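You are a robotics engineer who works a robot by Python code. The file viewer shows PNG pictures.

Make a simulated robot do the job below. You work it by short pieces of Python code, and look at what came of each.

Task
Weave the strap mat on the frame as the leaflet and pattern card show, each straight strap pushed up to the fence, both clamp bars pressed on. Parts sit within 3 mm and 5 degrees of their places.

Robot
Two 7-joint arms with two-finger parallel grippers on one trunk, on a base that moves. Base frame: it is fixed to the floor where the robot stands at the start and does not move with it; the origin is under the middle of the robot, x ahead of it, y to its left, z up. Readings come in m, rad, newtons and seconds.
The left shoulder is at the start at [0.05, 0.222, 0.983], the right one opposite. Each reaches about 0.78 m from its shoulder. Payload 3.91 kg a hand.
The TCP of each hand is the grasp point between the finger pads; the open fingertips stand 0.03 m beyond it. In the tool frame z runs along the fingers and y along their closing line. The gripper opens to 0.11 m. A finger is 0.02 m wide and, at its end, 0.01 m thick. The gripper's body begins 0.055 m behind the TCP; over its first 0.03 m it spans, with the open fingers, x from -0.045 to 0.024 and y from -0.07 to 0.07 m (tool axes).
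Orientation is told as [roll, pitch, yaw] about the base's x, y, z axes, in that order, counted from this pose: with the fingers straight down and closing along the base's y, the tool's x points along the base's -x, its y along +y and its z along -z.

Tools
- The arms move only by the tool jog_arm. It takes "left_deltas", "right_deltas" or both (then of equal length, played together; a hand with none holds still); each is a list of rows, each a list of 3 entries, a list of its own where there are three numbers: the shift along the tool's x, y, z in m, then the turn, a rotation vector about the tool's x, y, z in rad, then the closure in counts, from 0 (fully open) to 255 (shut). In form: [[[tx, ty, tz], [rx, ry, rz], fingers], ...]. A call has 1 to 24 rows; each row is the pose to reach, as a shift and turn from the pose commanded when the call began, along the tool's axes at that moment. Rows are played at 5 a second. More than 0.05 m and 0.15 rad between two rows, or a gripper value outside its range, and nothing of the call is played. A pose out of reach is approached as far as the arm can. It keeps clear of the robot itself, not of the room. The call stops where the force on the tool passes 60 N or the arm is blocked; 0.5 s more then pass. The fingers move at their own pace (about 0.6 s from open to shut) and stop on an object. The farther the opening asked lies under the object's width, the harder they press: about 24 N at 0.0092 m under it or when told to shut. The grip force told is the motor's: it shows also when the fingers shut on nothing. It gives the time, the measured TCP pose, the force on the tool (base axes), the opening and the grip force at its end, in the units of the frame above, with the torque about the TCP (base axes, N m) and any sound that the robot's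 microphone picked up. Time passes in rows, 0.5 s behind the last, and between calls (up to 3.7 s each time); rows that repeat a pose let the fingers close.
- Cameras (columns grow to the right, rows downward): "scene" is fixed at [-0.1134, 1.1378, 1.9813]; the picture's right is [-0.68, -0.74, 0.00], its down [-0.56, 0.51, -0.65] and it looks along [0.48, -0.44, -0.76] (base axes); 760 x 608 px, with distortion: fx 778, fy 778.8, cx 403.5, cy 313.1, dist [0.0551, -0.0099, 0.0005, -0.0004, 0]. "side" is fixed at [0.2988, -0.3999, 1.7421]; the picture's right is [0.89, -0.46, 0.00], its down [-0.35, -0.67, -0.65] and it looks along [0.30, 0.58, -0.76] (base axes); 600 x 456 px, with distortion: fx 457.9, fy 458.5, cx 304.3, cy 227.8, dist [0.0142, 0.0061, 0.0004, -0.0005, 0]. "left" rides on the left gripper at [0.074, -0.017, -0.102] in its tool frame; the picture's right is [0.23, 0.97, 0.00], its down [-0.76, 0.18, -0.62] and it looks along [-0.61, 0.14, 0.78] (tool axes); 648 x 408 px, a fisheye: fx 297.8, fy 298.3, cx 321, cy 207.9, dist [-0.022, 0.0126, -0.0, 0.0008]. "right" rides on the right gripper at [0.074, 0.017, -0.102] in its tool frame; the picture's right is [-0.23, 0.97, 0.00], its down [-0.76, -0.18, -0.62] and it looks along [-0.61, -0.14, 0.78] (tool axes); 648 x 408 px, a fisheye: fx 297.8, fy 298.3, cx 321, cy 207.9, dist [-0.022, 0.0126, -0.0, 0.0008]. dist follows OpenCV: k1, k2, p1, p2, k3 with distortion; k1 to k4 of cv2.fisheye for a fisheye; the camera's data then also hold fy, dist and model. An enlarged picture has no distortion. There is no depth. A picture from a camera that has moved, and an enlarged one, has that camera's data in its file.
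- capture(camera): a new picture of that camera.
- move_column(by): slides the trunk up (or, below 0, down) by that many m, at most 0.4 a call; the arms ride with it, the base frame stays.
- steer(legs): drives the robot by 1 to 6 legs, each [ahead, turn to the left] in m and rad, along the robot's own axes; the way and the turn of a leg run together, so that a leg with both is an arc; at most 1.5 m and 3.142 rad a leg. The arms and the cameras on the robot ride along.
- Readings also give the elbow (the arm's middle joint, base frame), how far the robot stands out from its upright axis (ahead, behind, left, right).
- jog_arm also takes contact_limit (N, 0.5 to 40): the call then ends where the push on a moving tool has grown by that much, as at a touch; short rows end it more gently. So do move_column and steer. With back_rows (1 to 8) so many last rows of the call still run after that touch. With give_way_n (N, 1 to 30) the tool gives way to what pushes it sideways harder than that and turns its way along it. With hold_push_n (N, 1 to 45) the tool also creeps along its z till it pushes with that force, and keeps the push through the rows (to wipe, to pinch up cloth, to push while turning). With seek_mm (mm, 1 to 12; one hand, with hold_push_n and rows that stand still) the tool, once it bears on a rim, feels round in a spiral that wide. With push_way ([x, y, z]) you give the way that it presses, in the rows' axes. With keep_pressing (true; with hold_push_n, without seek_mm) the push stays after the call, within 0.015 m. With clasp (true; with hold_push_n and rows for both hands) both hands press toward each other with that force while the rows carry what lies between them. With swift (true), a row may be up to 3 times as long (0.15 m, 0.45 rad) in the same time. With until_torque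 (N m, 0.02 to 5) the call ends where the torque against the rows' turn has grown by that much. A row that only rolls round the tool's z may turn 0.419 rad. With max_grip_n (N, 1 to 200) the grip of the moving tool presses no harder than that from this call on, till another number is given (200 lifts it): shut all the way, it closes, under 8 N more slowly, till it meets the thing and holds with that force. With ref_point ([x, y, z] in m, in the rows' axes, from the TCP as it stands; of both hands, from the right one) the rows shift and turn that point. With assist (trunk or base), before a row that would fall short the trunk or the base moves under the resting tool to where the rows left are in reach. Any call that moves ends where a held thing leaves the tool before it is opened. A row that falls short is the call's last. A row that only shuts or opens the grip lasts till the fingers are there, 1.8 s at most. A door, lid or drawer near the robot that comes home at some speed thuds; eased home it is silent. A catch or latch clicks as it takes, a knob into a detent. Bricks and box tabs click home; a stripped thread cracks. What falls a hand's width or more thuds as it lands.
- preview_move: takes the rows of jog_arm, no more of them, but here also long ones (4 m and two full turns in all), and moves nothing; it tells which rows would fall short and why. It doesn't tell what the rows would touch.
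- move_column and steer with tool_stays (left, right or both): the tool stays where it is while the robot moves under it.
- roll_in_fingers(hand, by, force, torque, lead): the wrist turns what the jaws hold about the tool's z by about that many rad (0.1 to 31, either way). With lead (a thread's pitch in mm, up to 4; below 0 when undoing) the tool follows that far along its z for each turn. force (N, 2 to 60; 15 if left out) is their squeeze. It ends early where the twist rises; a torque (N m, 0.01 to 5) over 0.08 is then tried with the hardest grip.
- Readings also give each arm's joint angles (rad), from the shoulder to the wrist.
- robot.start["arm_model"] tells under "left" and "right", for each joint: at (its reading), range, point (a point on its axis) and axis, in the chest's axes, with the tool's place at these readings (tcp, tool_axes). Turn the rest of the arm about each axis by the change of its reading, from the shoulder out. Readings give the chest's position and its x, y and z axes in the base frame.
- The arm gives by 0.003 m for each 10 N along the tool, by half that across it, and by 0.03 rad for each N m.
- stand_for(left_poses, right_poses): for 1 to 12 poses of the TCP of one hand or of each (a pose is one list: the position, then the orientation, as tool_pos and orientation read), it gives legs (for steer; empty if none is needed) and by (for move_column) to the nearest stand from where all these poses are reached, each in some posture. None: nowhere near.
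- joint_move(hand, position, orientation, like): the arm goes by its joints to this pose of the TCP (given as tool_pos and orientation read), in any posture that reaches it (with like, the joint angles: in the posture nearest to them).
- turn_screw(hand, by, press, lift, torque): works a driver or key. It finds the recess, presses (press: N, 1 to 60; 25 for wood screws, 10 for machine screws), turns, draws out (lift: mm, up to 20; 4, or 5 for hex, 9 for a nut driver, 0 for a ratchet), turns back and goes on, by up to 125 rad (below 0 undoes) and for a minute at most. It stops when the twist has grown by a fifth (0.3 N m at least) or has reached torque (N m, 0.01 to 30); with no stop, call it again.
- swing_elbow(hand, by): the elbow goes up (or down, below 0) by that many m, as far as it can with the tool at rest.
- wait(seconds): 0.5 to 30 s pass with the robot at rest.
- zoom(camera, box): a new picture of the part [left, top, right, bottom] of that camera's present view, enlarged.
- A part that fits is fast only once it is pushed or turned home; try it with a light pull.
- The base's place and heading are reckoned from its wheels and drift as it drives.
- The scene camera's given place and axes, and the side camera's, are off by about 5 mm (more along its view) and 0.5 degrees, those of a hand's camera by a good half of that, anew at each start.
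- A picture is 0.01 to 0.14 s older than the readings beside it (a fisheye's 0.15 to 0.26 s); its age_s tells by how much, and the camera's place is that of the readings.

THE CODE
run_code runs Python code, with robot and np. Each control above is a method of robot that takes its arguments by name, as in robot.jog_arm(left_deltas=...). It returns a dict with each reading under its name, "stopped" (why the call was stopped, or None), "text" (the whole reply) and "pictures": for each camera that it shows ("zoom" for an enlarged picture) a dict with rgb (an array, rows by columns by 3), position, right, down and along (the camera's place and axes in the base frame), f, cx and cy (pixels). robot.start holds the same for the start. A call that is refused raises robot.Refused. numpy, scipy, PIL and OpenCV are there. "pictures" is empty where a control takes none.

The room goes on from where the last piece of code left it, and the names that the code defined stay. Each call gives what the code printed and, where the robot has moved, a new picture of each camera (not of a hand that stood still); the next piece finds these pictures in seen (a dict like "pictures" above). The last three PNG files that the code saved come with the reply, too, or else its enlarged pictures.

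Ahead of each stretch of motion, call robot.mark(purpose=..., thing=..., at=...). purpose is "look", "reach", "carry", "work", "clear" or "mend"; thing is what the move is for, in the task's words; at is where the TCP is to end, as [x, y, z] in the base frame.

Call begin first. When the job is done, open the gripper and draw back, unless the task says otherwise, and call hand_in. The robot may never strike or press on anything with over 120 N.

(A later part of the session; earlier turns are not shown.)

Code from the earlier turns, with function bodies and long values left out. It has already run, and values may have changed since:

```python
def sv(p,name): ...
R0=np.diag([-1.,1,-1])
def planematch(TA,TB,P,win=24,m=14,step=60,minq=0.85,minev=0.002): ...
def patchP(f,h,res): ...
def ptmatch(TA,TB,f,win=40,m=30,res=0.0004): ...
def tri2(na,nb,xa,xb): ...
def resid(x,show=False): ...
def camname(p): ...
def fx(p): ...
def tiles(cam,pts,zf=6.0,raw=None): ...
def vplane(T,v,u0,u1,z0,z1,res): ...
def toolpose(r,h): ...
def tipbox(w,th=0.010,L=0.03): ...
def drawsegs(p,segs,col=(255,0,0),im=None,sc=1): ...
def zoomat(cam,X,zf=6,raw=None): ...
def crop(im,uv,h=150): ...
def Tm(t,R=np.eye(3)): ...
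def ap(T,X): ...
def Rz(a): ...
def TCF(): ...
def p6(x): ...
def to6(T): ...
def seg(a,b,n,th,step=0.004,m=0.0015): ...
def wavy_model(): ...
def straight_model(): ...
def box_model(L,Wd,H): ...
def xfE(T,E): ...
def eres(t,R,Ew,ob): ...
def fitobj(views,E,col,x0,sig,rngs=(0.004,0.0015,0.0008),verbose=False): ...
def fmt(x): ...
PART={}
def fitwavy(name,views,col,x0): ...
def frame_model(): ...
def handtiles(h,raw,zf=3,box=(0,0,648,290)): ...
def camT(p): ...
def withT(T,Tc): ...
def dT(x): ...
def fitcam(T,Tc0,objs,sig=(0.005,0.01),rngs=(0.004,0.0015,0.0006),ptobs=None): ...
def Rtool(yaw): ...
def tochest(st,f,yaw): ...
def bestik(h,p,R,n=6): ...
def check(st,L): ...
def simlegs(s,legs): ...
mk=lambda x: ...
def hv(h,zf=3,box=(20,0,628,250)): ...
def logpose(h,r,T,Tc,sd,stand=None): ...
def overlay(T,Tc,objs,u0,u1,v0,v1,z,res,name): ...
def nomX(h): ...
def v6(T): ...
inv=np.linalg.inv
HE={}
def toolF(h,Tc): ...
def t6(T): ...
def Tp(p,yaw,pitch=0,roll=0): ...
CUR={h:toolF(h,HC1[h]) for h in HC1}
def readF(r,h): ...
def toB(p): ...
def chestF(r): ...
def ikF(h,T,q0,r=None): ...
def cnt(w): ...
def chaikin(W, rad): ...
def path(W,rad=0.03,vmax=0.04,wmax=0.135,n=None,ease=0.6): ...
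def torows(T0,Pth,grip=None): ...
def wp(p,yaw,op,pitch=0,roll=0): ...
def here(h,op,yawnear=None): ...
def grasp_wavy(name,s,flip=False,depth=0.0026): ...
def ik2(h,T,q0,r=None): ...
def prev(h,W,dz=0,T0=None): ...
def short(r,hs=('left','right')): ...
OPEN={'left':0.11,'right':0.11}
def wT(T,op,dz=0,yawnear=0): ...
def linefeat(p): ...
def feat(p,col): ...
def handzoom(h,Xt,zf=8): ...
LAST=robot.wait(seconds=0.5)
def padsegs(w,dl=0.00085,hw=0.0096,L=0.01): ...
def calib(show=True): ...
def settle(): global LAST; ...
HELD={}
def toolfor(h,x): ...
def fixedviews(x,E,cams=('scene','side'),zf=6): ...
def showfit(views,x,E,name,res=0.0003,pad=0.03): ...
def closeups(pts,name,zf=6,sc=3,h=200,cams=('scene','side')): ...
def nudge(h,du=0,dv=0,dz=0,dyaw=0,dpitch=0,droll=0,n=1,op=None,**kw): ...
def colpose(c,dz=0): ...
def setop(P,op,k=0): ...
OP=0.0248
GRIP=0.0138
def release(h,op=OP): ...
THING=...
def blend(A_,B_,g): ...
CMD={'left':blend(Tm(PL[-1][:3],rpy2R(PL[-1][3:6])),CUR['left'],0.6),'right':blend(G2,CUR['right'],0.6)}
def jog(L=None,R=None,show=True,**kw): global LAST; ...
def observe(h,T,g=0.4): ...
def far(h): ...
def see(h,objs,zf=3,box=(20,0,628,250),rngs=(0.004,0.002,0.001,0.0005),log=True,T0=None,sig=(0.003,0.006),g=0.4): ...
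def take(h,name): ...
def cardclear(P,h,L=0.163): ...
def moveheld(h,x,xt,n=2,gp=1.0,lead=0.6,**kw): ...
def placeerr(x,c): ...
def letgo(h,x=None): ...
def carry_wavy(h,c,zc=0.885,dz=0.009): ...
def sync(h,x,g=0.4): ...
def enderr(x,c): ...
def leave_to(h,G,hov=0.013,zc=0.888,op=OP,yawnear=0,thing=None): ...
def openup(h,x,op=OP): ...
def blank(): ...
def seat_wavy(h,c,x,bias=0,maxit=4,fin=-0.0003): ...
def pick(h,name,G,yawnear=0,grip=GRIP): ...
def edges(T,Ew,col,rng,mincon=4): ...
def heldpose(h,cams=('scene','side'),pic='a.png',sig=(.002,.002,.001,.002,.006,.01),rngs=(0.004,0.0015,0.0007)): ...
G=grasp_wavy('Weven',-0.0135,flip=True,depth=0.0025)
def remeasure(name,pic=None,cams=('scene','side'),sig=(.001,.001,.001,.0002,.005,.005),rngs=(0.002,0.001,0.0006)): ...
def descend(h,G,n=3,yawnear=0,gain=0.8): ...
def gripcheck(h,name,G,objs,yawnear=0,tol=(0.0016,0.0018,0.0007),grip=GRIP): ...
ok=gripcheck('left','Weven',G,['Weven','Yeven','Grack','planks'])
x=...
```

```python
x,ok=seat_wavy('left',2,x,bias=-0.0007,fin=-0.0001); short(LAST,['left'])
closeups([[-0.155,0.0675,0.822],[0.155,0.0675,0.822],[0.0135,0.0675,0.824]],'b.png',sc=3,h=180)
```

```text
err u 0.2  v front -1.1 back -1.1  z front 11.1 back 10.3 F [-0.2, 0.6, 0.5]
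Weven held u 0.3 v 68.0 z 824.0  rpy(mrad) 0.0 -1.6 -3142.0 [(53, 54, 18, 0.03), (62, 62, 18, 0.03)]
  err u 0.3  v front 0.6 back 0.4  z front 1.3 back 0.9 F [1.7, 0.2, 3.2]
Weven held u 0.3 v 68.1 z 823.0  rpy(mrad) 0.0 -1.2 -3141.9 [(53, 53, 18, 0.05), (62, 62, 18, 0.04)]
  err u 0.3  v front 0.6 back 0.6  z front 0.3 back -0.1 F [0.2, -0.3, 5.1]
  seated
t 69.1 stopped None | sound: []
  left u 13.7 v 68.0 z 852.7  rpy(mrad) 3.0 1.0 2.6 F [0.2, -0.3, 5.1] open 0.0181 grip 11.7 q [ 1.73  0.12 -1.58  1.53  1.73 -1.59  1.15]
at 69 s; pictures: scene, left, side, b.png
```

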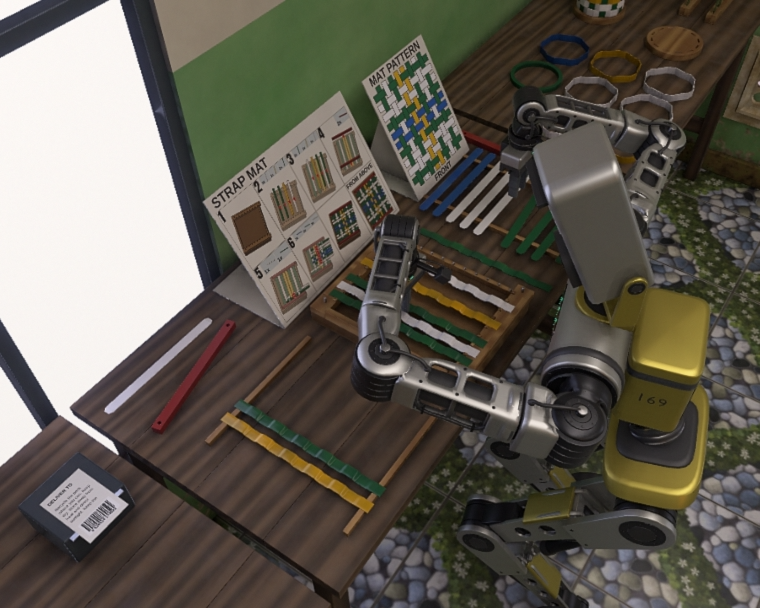

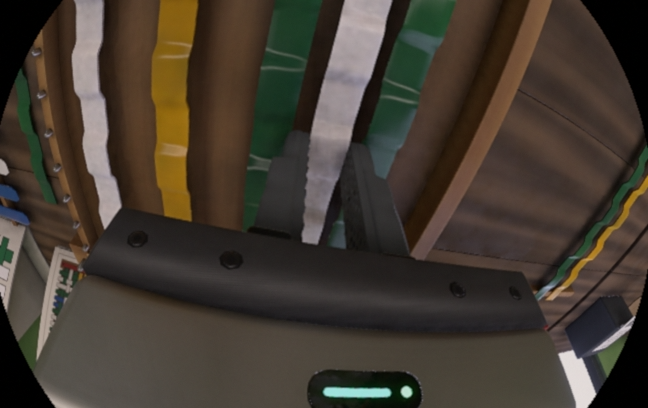

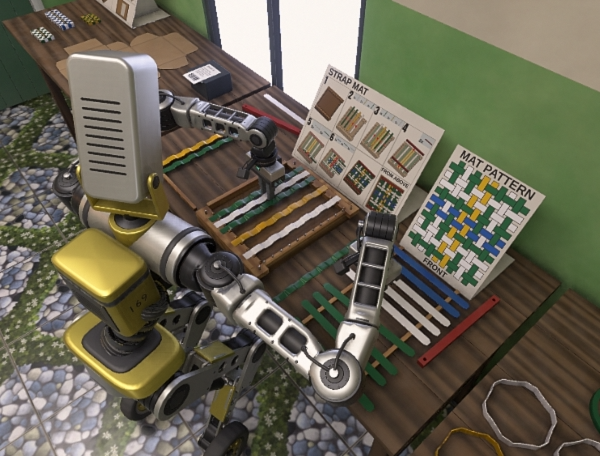

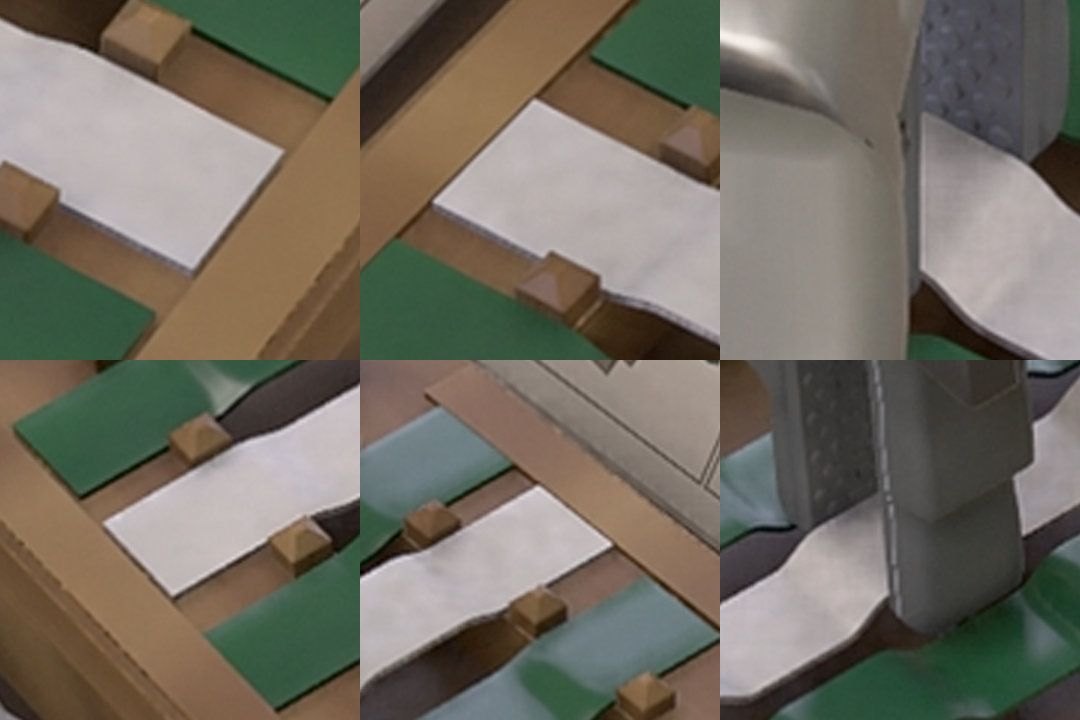

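```python
def openup(h,x,op=OP,rise=0.0008):
    robot.mark(purpose='clear',thing=THING[HELD[h][0]],at=toB(CUR[h][:3,3]+[0,0,0.03]))
    c=here(h,op); c[2]+=rise
    jog(**{h[0].upper():[c]},show=False); print('opened',LAST[h+'_opening'],LAST[h+'_contact_force']); return letgo(h,x)
openup('left',x)
G=grasp_wavy('Yeven',-0.0135,flip=True,depth=0.0025); G[1,3]+=0.0006
robot.mark(purpose='reach',thing='yellow wavy strap',at=toB(G[:3,3]))
jog(L=leave_to('left',G)); settle()
for n in ('Gslant','Gfar'): remeasure(n)
remeasure('Weven','a.png')
T,Tc=see('left',['Yeven','Grack','planks','frame'],g=0.5); print(fmt(t6(G)))
```

```text
opened 0.0244 [0.6, -0.6, -0.4]
t 72.7 stopped None | sound: []
  left u 6.8 v 424.4 z 831.6  rpy(mrad) -2.0 -2.0 2.6 F [-0.7, 0.3, 0.0] open 0.0244 grip 0.1 q [ 1.67  0.92 -1.6   1.51  1.63 -1.63  0.33]
Gslant lies u 0.6 v 93.8 z 822.9  rpy(mrad) 0.0 0.4 -0.4 [(68, 68, 18, 0.04), (68, 68, 18, 0.03)]
Gfar lies u -0.3 v 40.1 z 822.9  rpy(mrad) 0.0 0.8 -0.8 [(67, 68, 17, 0.04), (68, 68, 18, 0.04)]
Weven lies u 0.2 v 68.1 z 823.0  rpy(mrad) -0.0 -0.9 -3142.0 [(68, 68, 18, 0.05), (66, 68, 16, 0.04)]
left seen u 6.4 v 422.9 z 833.4  rpy(mrad) 2.0 -0.7 2.3 sd [0.1  0.2  0.11 1.32 0.56 0.39] Yeven 56/56 Grack 55/55 planks 80/82 frame 10/12
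   vs CMD [-2.4  0.2 -0.   6.2 -0.8  2.4]
u 8.8 v 422.7 z 820.4  rpy(mrad) -4.3 0.1 -0.1
at 73 s; pictures: scene, left, side, a.png
```

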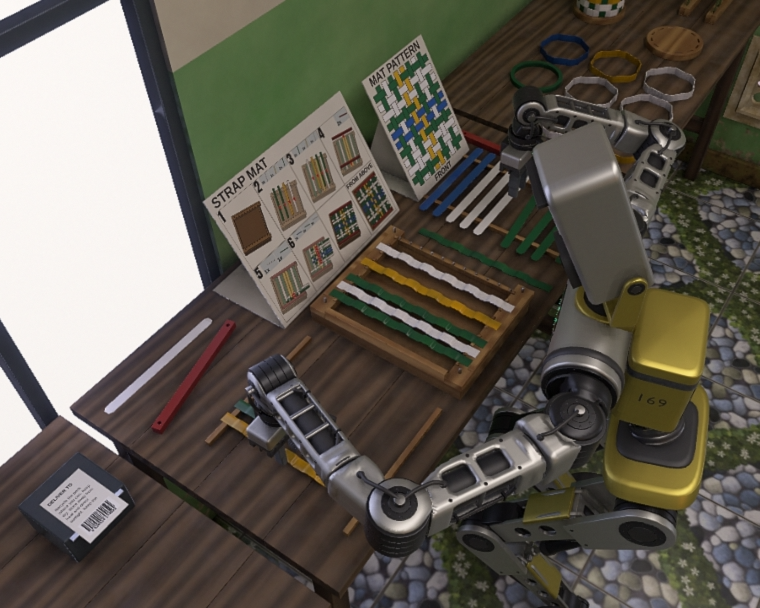

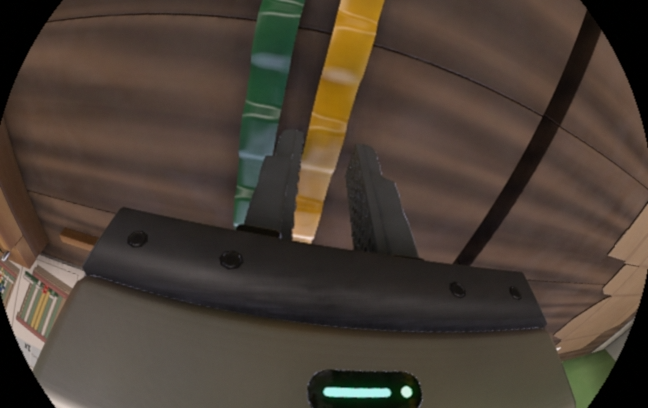

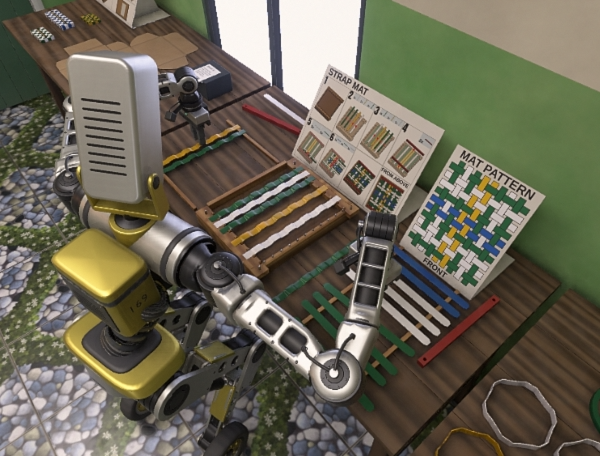

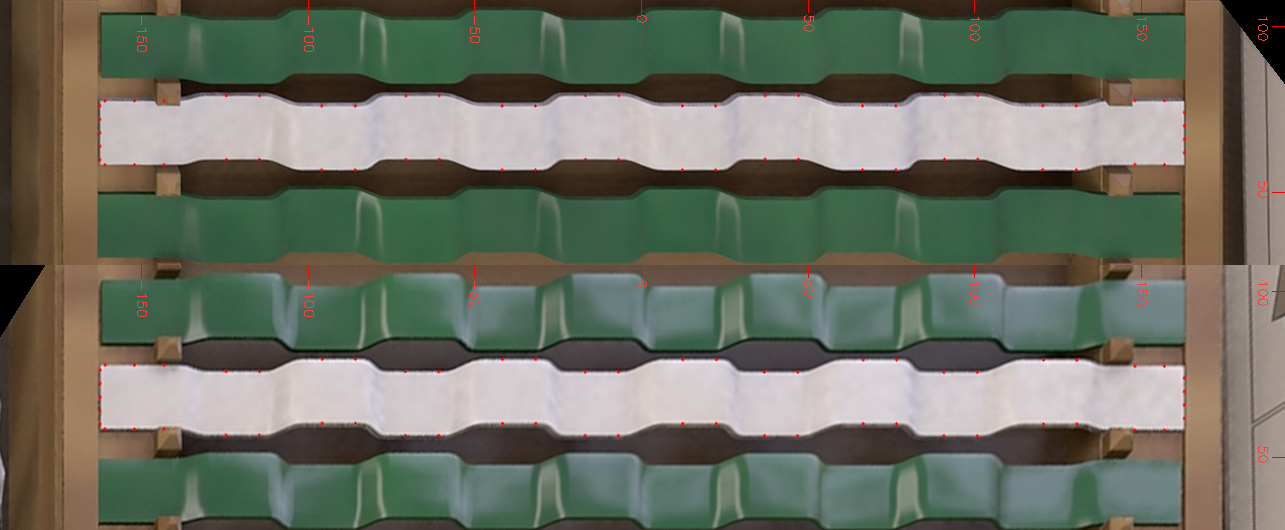

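```python
for k in PART: PART[k]['x']=np.array(PART[k]['x'],float); PART[k]['x'][3]=0
G=grasp_wavy('Yeven',-0.0135,flip=True,depth=0.0025); G[1,3]+=0.0007
ok=gripcheck('left','Yeven',G,['Yeven','Grack','planks','frame']); blank()
if ok:
    robot.mark(purpose='carry',thing='yellow wavy strap',at=toB(toolfor('left',colpose(4))[:3,3]))
    jog(L=carry_wavy('left',4,dz=0.011)); settle()
    x=heldpose('left'); x=sync('left',x); print(placeerr(x,4))
```

```text
left seen u 8.6 v 421.8 z 820.6  rpy(mrad) 2.0 -0.5 2.3 sd [0.12 0.19 0.12 1.44 0.75 0.52] Yeven 51/52 Grack 48/48 planks 76/78 frame 6/7
   vs CMD [-0.9 -0.8  0.2  3.9 -0.5  2.7]
  grasp err [-0.2 -0.9  0.2] F [1.0, -0.4, 0.2]
t 75.2 stopped None | sound: []
  left u 9.1 v 422.3 z 819.6  rpy(mrad) 0.0 -2.0 2.6 F [0.2, 0.5, 0.9] open 0.0183 grip 12.5 q [ 1.64  0.92 -1.6   1.51  1.61 -1.6   0.33]
Yeven in hand u 13.4 v 0.2 z 29.9  rpy(mrad) -2.0 -0.6 -3139.1
t 78.6 stopped None | sound: []
  left u 12.9 v 13.3 z 863.5  rpy(mrad) 0.0 -2.0 2.6 F [0.3, 0.6, 0.4] open 0.0183 grip 11.9 q [ 1.76 -0.05 -1.57  1.4   1.75 -1.6   1.19]
Yeven held u 0.4 v 14.0 z 834.6  rpy(mrad) 0.0 -0.9 3141.4 [(40, 40, 18, 0.04), (54, 54, 15, 0.06)]
   vs CMD [ 0.5  0.5  0.7  0.   0.9 -0.2]
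[ 0.4  0.5 11.7  0.  -0.9 -0.2]
at 79 s; pictures: scene, left, side, a.png
```

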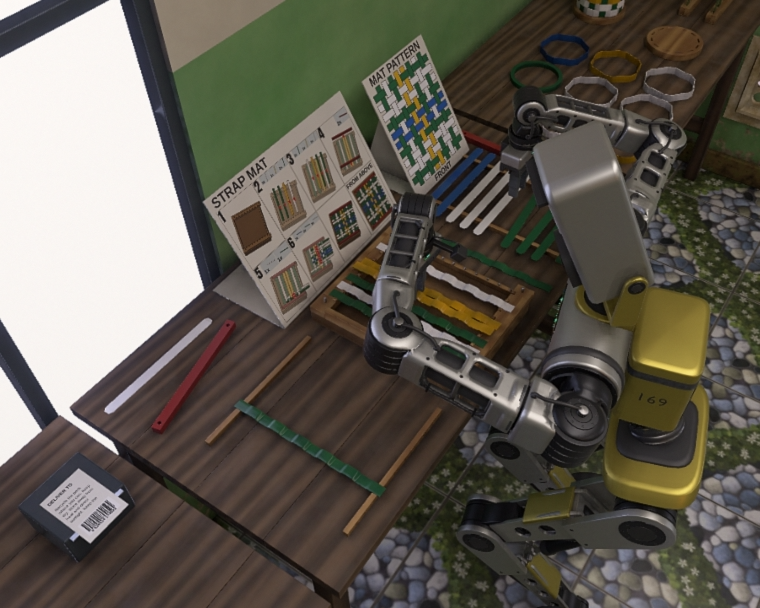

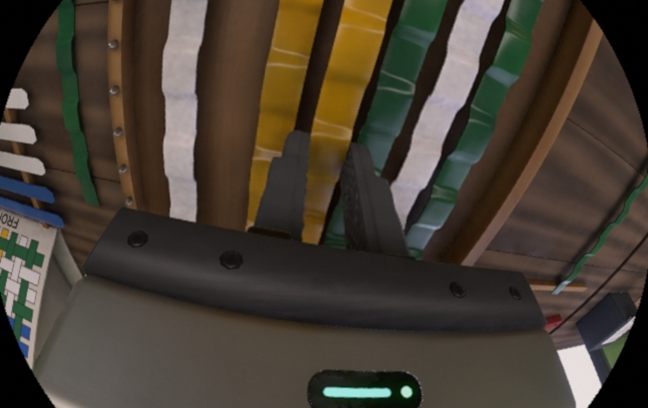

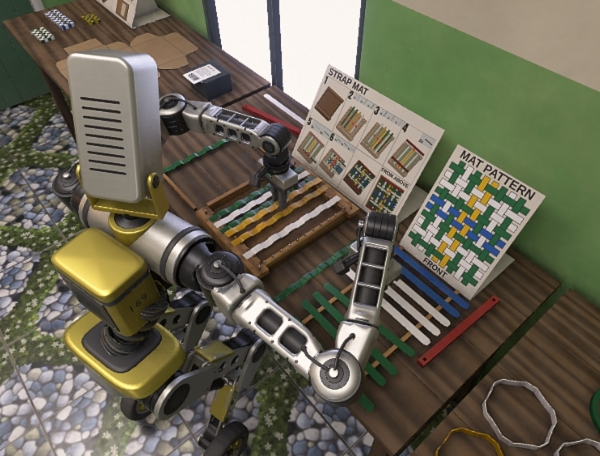

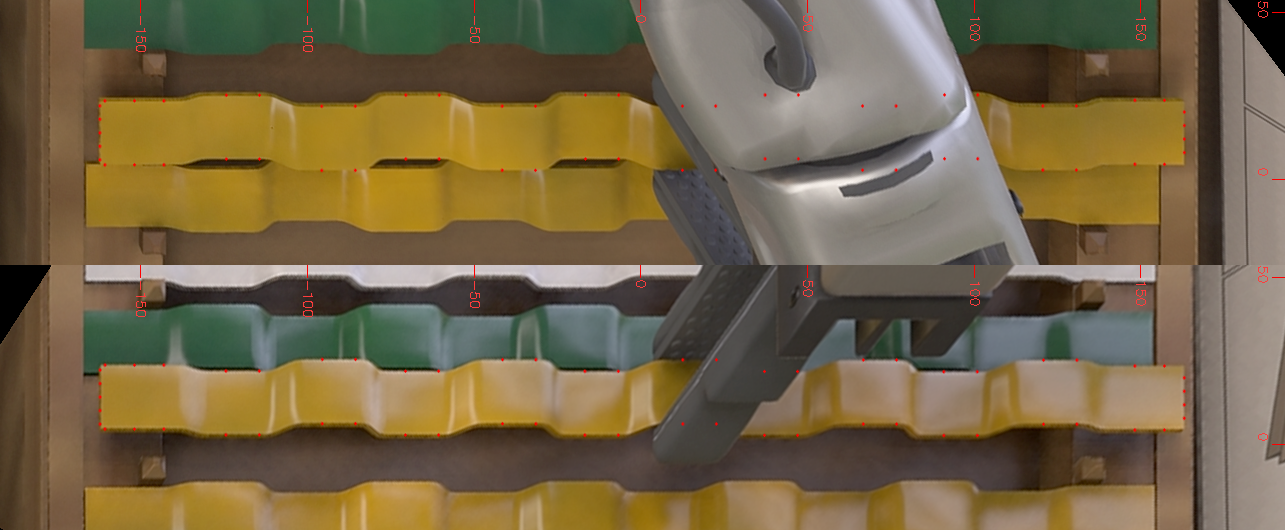

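```python
x,ok=seat_wavy('left',4,x,bias=-0.0006,fin=-0.0001); short(LAST,['left'])
closeups([[-0.155,0.0135,0.822],[0.155,0.0135,0.822]],'b.png',sc=3,h=160)
if ok:
    openup('left',x)
    G=grasp_wavy('Grack',-0.0135,flip=True,depth=0.0025); G[1,3]+=0.0004
    robot.mark(purpose='reach',thing='green wavy strap',at=toB(G[:3,3]))
    jog(L=leave_to('left',G)); settle()
    for n in ('Yodd','Gfar'): remeasure(n)
    remeasure('Yeven','a.png')
    T,Tc=see('left',['Grack','planks','frame'],g=0.5,sig=(0.002,0.002)); print(fmt(t6(G)))
```

```text
err u 0.4  v front 0.5 back 0.5  z front 11.8 back 11.6 F [0.7, -0.4, 0.6]
Yeven held u 0.2 v 13.5 z 823.6  rpy(mrad) 0.0 -0.3 3141.2 [(53, 53, 17, 0.04), (54, 55, 12, 0.05)]
  err u 0.2  v front 0.0 back -0.0  z front 0.7 back 0.7 F [-0.9, 0.4, 0.0]
Yeven held u -0.0 v 14.0 z 823.2  rpy(mrad) 0.0 -0.7 -3142.1 [(45, 54, 9, 0.03), (51, 57, 9, 0.07)]
  err u -0.0  v front 0.6 back 0.4  z front 0.4 back 0.2 F [0.6, -0.2, -0.2]
  seated
t 80.5 stopped None | sound: []
  left u 12.5 v 13.1 z 851.2  rpy(mrad) -2.0 -2.0 2.6 F [0.6, -0.2, -0.2] open 0.0183 grip 12.0 q [ 1.74 -0.04 -1.58  1.42  1.74 -1.58  1.2 ]
opened 0.0241 [0.8, -0.1, -0.1]
t 83.9 stopped None | sound: []
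  left u 8.2 v 389.8 z 831.6  rpy(mrad) -2.0 -2.0 2.6 F [-0.1, -0.3, 0.3] open 0.0241 grip 0.1 q [ 1.66  0.88 -1.59  1.58  1.63 -1.62  0.44]
Yodd lies u 0.3 v -13.4 z 822.9  rpy(mrad) 0.0 0.4 2.3 [(68, 68, 18, 0.03), (59, 63, 9, 0.04)]
Gfar lies u -0.3 v 40.0 z 822.9  rpy(mrad) 0.0 0.9 -0.7 [(64, 68, 14, 0.04), (68, 68, 18, 0.05)]
Yeven lies u -0.3 v 14.2 z 823.0  rpy(mrad) -0.0 -0.8 -3142.3 [(68, 68, 18, 0.03), (60, 68, 10, 0.05)]
left seen u 8.1 v 388.1 z 833.8  rpy(mrad) 3.4 0.4 2.3 sd [0.13 0.28 0.15 1.57 0.64 0.46] Grack 56/56 planks 83/85 frame 10/13
   vs CMD [-0.8  0.8  0.5  3.4  0.2  2.4]
u 8.9 v 387.4 z 820.3  rpy(mrad) -0.0 0.2 -0.1
at 84 s; pictures: scene, left, side, b.png, a.png
```

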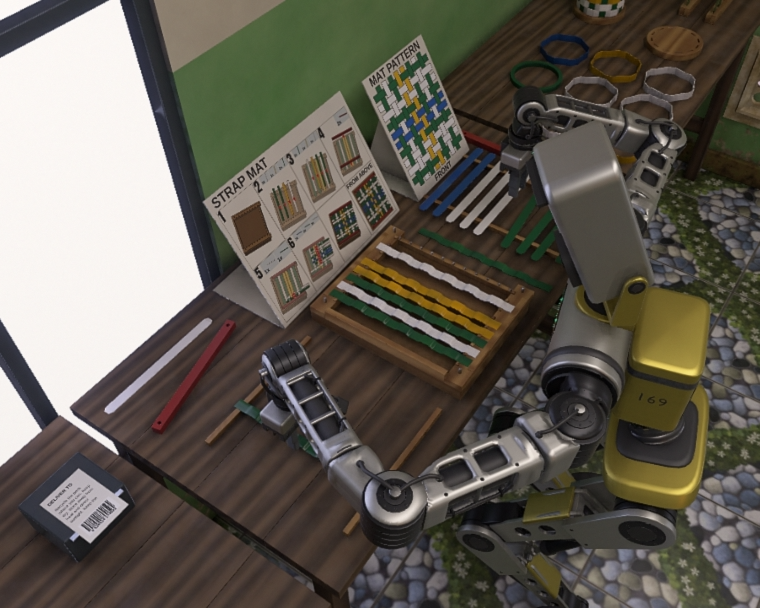

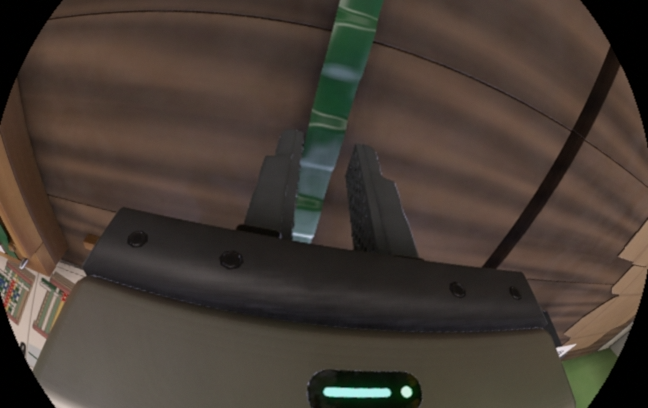

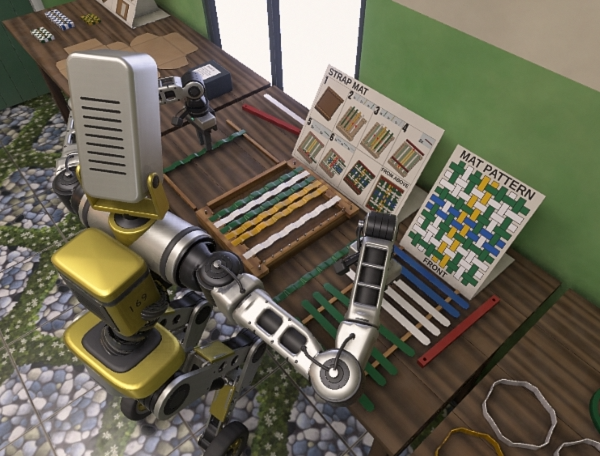

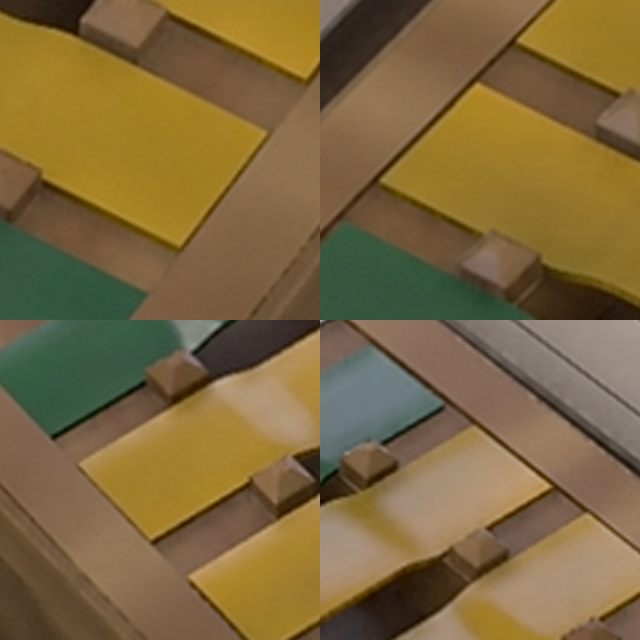

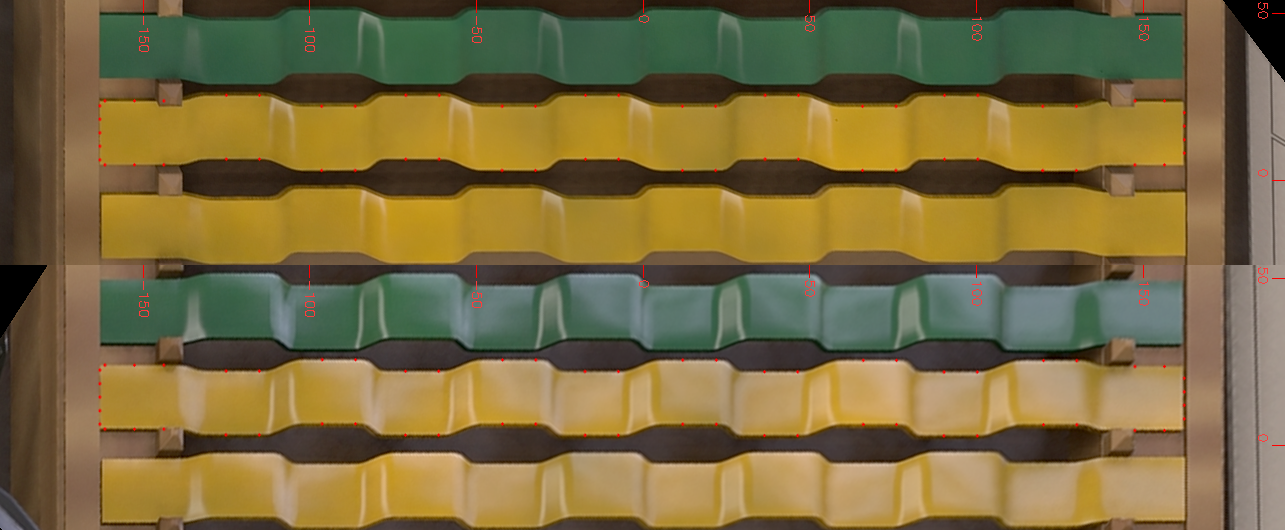

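```python
G[1,3]+=0.0005
ok=gripcheck('left','Grack',G,['Grack','planks','frame']); blank()
if ok:
    robot.mark(purpose='carry',thing='green wavy strap',at=toB(toolfor('left',colpose(6))[:3,3]))
    jog(L=carry_wavy('left',6,dz=0.011)); settle()
    x=heldpose('left'); x=sync('left',x); print(placeerr(x,6))
```

```text
left seen u 10.3 v 387.9 z 821.1  rpy(mrad) 3.8 0.3 1.9 sd [0.14 0.29 0.15 1.84 0.73 0.54] Grack 50/51 planks 80/83 frame 6/9
   vs CMD [1.2 0.4 1.1 3.5 0.1 2.2]
  grasp err [1.4 0.  0.8] F [0.3, 0.5, 0.1]
at 86 s; pictures: scene, left, side, a.png
```

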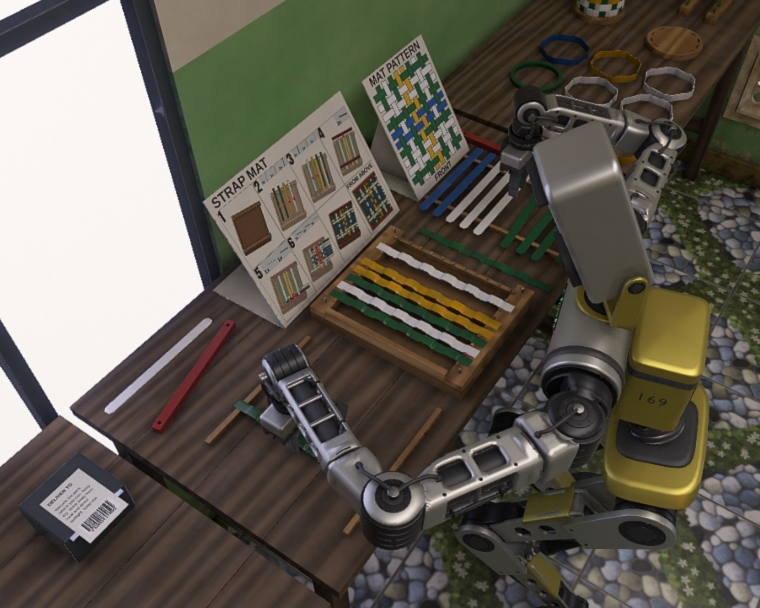

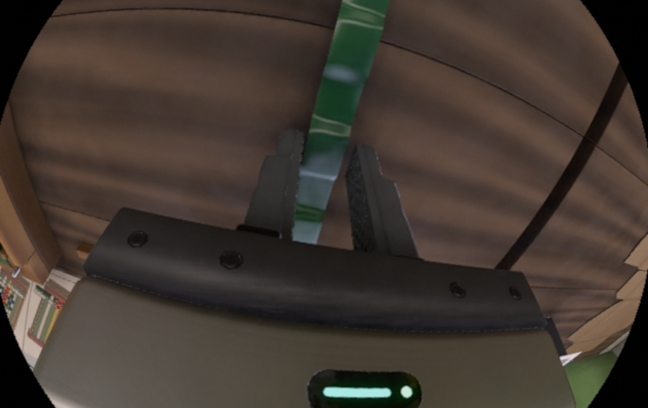

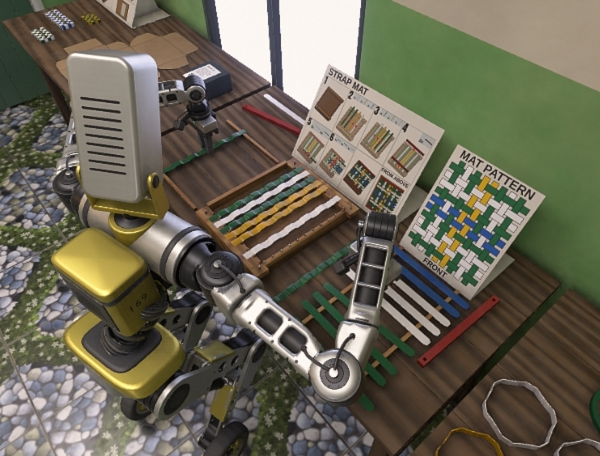

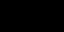

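```python
c=here('left',OP); c[0]-=0.0005; c[2]-=0.0008; c2=c.copy(); c2[6]=GRIP
jog(L=[c,c,c2]); take('left','Grack'); assert LAST['left_grip_force']>5 and LAST['left_opening']>0.017
robot.mark(purpose='carry',thing='green wavy strap',at=toB(toolfor('left',colpose(6))[:3,3]))
jog(L=carry_wavy('left',6,dz=0.011)); settle()
x=heldpose('left'); x=sync('left',x); print(placeerr(x,6))
```

```text
t 86.9 stopped None | sound: []
  left u 8.5 v 387.8 z 816.3  rpy(mrad) -1.0 -1.0 -5.4 F [-0.5, 0.2, 0.5] open 0.0182 grip 12.9 q [ 1.63  0.88 -1.6   1.58  1.61 -1.59  0.43]
Grack in hand u 14.4 v -1.0 z 29.7  rpy(mrad) -3.8 0.2 -3139.7
t 90.3 stopped None | sound: []
  left u 14.3 v -39.8 z 864.8  rpy(mrad) 1.0 -1.0 -5.4 F [-0.6, 0.1, 1.1] open 0.0185 grip 12.1 q [ 1.77 -0.22 -1.56  1.23  1.76 -1.61  1.19]
Grack held u -0.2 v -39.1 z 839.4  rpy(mrad) 0.0 -0.0 3136.9 [(53, 53, 18, 0.04), (58, 58, 18, 0.03)]
   vs CMD [-0.1  1.3  5.5  0.   0.  -4.7]
[-0.2  1.4 16.5  0.  -0.  -4.7]
at 91 s; pictures: scene, left, side, a.png
```

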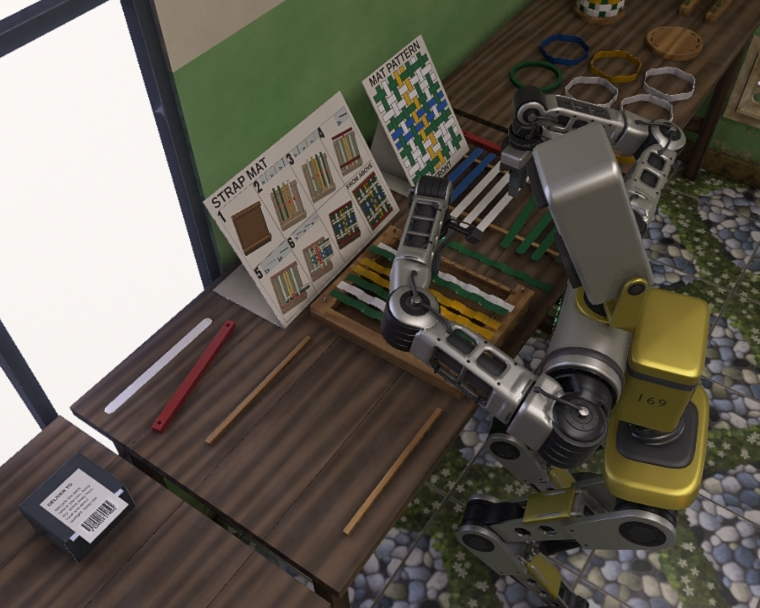

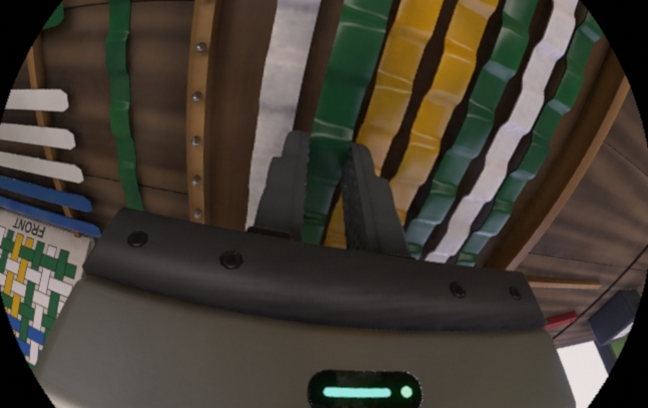

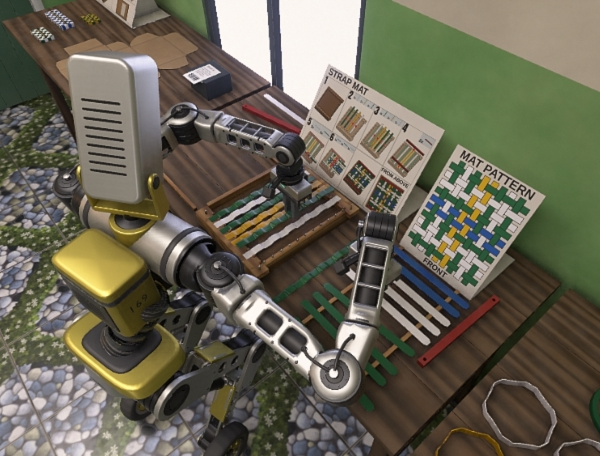

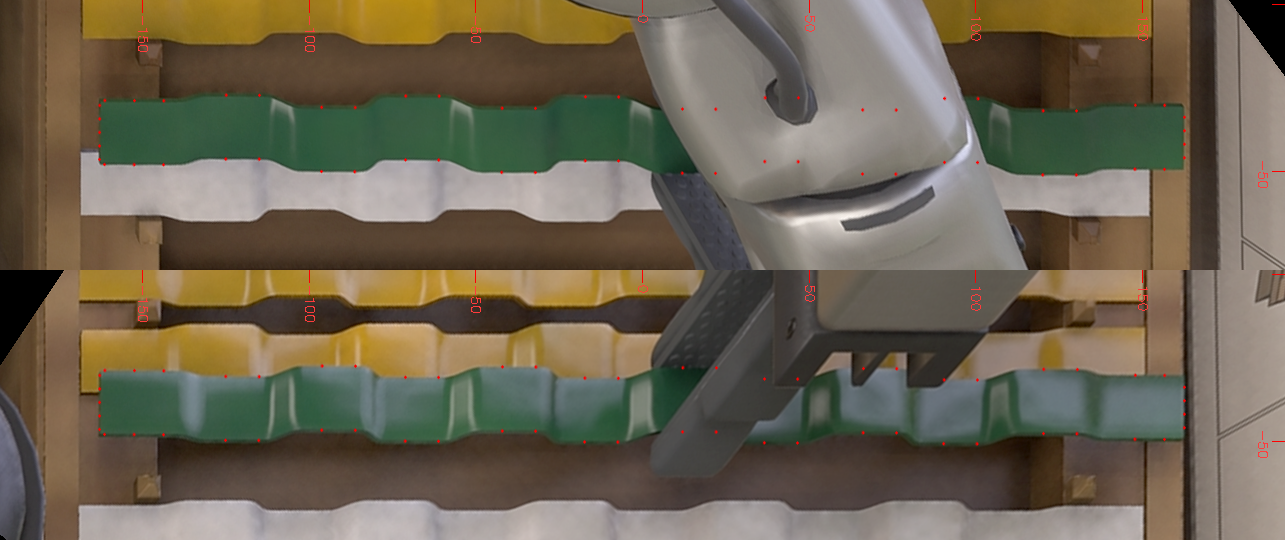

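```python
print(LAST['trunk travel left (down, up)'],LAST['chest position'])
def inhand(h,zf=4,box=(200,0,450,250)):
    name,Toh=HELD[h]; o=PART[name]; T=withT(hv(h,zf,box),TCF()@CUR[h]@HE[h]); x0=to6(CUR[h]@Toh)
    x,st=fitobj([T],o['E'],o['col'],x0,(.003,.002,.004,.002,.01,.01),rngs=(0.003,0.0015,0.0006,0.0004)); To=inv(CUR[h])@p6(x)
    print(name,'in hand by hand cam',fmt(to6(To@Tm([0,0,0],R0))),st); return To,T,x
To,T_,x_=inhand('left')
Tkeep=CUR['left'].copy(); CMDk=CMD['left'].copy()
T,Tc=see('left',['Gslant','Weven','Gfar','Yeven','Yodd','Wodd','Gnear','frame'],g=0,log=False)
print('strap in hand',fmt(to6(inv(CUR['left'])@p6(x)@Tm([0,0,0],R0))))
closeups([[0.0135,-0.039,0.84]],'b.png',sc=4,h=250); sv(handzoom('left',[0,0,0.03],5),'c.png')
```

```text
[-0.231, 0.251] [0.24, 0.2992, 0.9882]
Grack in hand by hand cam u 14.5 v 0.1 z 28.4  rpy(mrad) -3.6 -4.8 3138.8 [(30, 30, 0, 0.02)]
left seen u 13.9 v -39.2 z 866.3  rpy(mrad) 0.1 -0.9 -7.0 sd [0.04 0.06 0.04 0.21 0.14 0.16] Gslant 47/58 Weven 67/72 Gfar 53/60 Yeven 48/49 Yodd 50/50 Wodd 52/52 Gnear 72/74 frame 3/5
   vs CMD [-0.5 -0.1  0.5 -3.8 -1.1 -7.1]
strap in hand u 14.1 v -0.0 z 26.9  rpy(mrad) -0.1 -1.0 3139.2
at 91 s; pictures: b.png, c.png
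```

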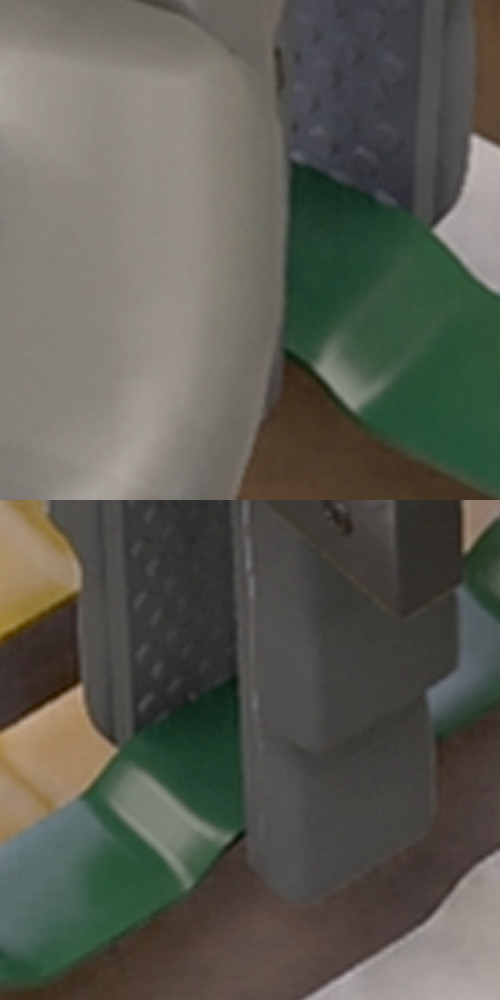

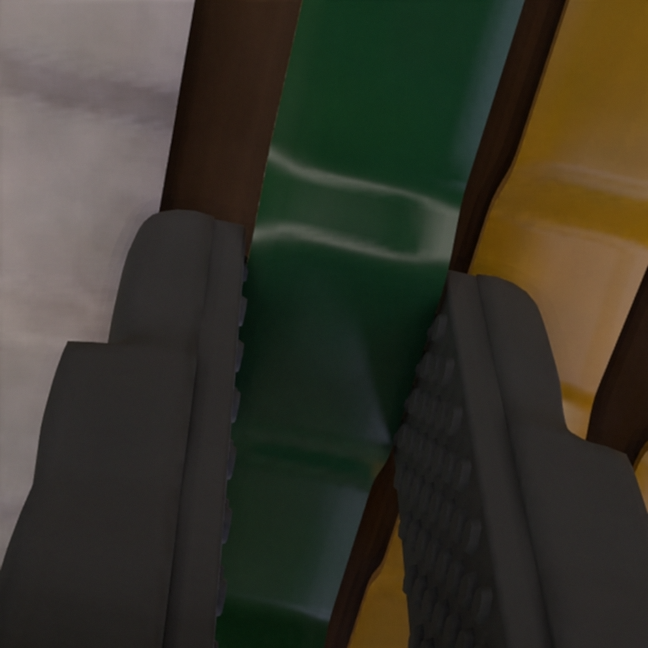

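```python
HELD['left']=('Grack',inv(CUR['left'])@p6(x))
CMD['left']=blend(CMD['left'],CUR['left'],0.5)
xt=colpose(6,0.0016); xt[1]-=0.0003; xt[5]-=0.002
moveheld('left',x,xt,n=4,gp=0.5,lead=0.3)
x=heldpose('left',rngs=(0.004,0.0015,0.0006),sig=(.002,.002,.003,.002,.02,.01)); print(np.round(enderr(x,6),2))
```

```text
t 92.0 stopped None | sound: []
  left u 15.1 v -40.0 z 851.1  rpy(mrad) -3.0 -4.0 2.6 F [0.2, 0.2, 2.0] open 0.0185 grip 12.4 q [ 1.74 -0.22 -1.57  1.24  1.74 -1.58  1.2 ]
Grack held u 0.4 v -40.4 z 824.7  rpy(mrad) 0.0 -10.0 3143.4 [(53, 53, 18, 0.03), (58, 58, 18, 0.05)]
[ 0.4  -0.16  0.36  3.35  0.25]
at 92 s; pictures: scene, left, side, a.png
```

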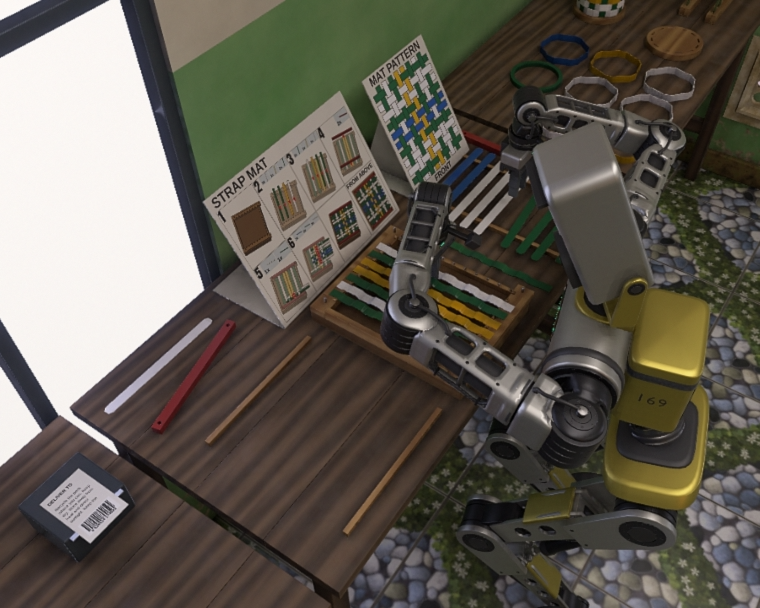

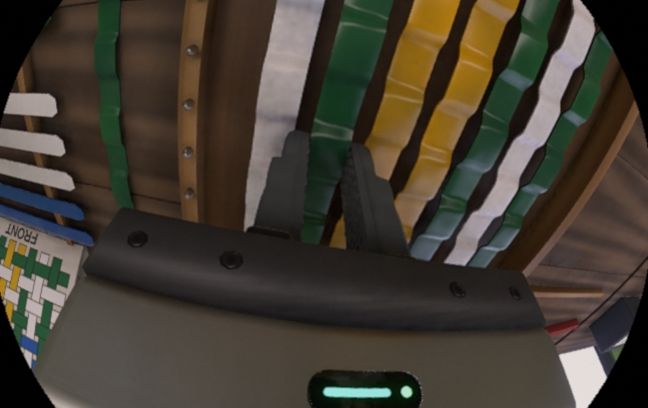

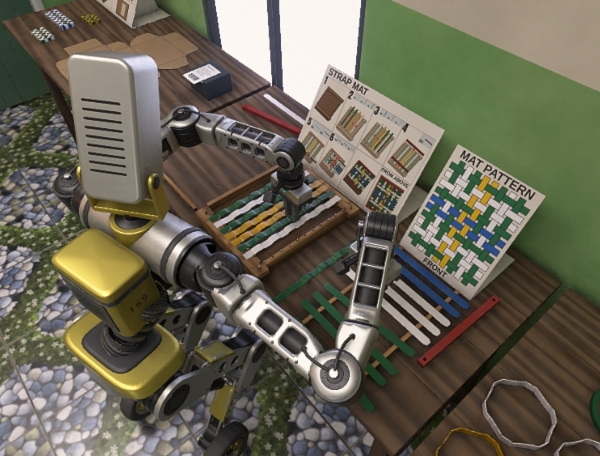

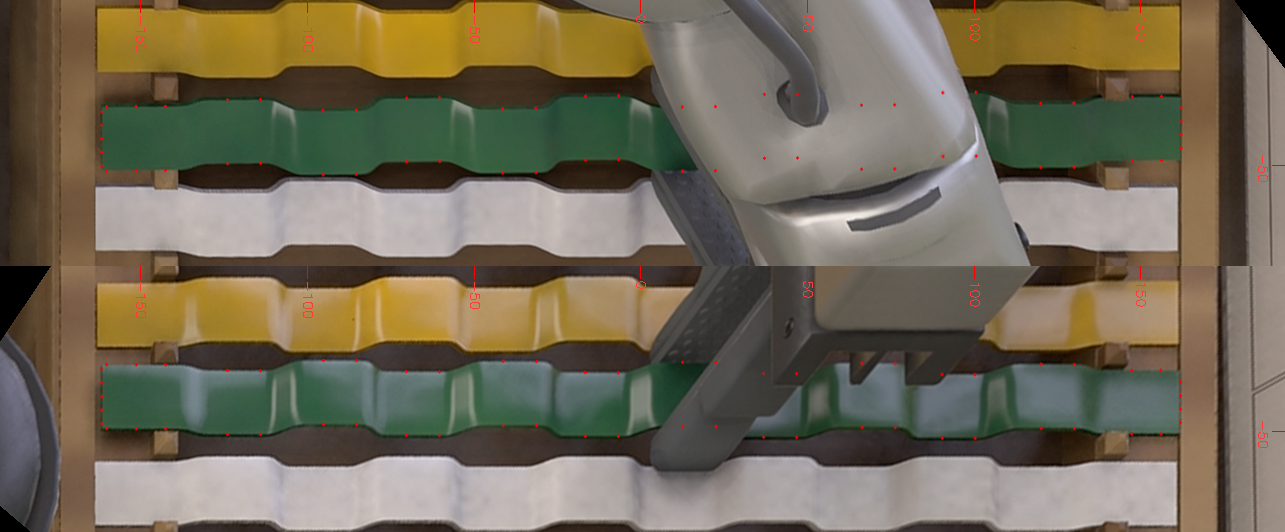

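```python
openup('left',colpose(6),rise=0.0003)
far('left'); c0=here('left',OP); up=c0.copy(); up[2]=0.895
PL=setop(path([c0,up,wp([-0.13,0.50,0.905],-0.38,OP)],rad=0.03,vmax=0.047),0.036,5)
G=grasp_wavy('Gnear',-0.0135,flip=True,depth=0.0024)
far('right'); PR=path([here('right',OP),wT(G,OP,0.065),wT(G,OP,0.014)],rad=0.04,vmax=0.035)
PR=np.vstack([[here('right',OP)]*5,PR])
robot.mark(purpose='reach',thing='green wavy strap',at=toB(G[:3,3]))
jog(L=PL,R=PR); settle()
for n in ('Yodd','Wodd'): remeasure(n)
remeasure('Grack','a.png')
T,Tc=see('right',['Gnear','G1','G2','G3','W3','W2','W1','planks','frame'],g=0.6); print(fmt(t6(G)))
```

```text
opened 0.0248 [-0.5, 1.1, 1.9]
t 96.2 stopped None | sound: []
  left u -129.6 v 500.3 z 900.7  rpy(mrad) -5.0 -9.0 -377.4 F [-0.1, 0.2, 1.2] open 0.0356 grip 0.1 q [ 1.71  1.38 -1.39  1.79  1.68 -1.87 -0.21]
  right u -12.7 v -198.1 z 821.5  rpy(mrad) 5.0 3.0 8.6 F [0.1, 0.0, -0.9] open 0.0245 grip 0.1 q [ 1.48  1.38 -1.38  2.3  -1.51  1.66 -1.96]
Yodd lies u 0.9 v -13.9 z 823.0  rpy(mrad) 0.0 0.6 -0.5 [(68, 68, 18, 0.03), (64, 64, 14, 0.04)]
Wodd lies u -0.1 v -67.6 z 822.9  rpy(mrad) -0.0 0.7 -0.4 [(68, 68, 18, 0.03), (42, 43, 9, 0.03)]
Grack lies u 0.3 v -40.4 z 823.0  rpy(mrad) -0.0 0.3 3143.6 [(68, 68, 18, 0.03), (48, 49, 10, 0.04)]
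right seen u -12.6 v -196.3 z 821.8  rpy(mrad) 6.0 6.0 10.0 sd [0.05 0.05 0.07 0.36 0.3  0.2 ] Gnear 59/59 G1 110/120 G2 100/103 G3 77/84 W3 66/109 W2 37/79 W1 24/43 planks 54/57 frame 0/0
   vs CMD [-0.7 -1.7 -2.8  5.9  6.3  4. ]
u -11.9 v -194.6 z 810.6  rpy(mrad) 0.0 -0.2 6.0
at 97 s; pictures: scene, right, left, side, a.png
```

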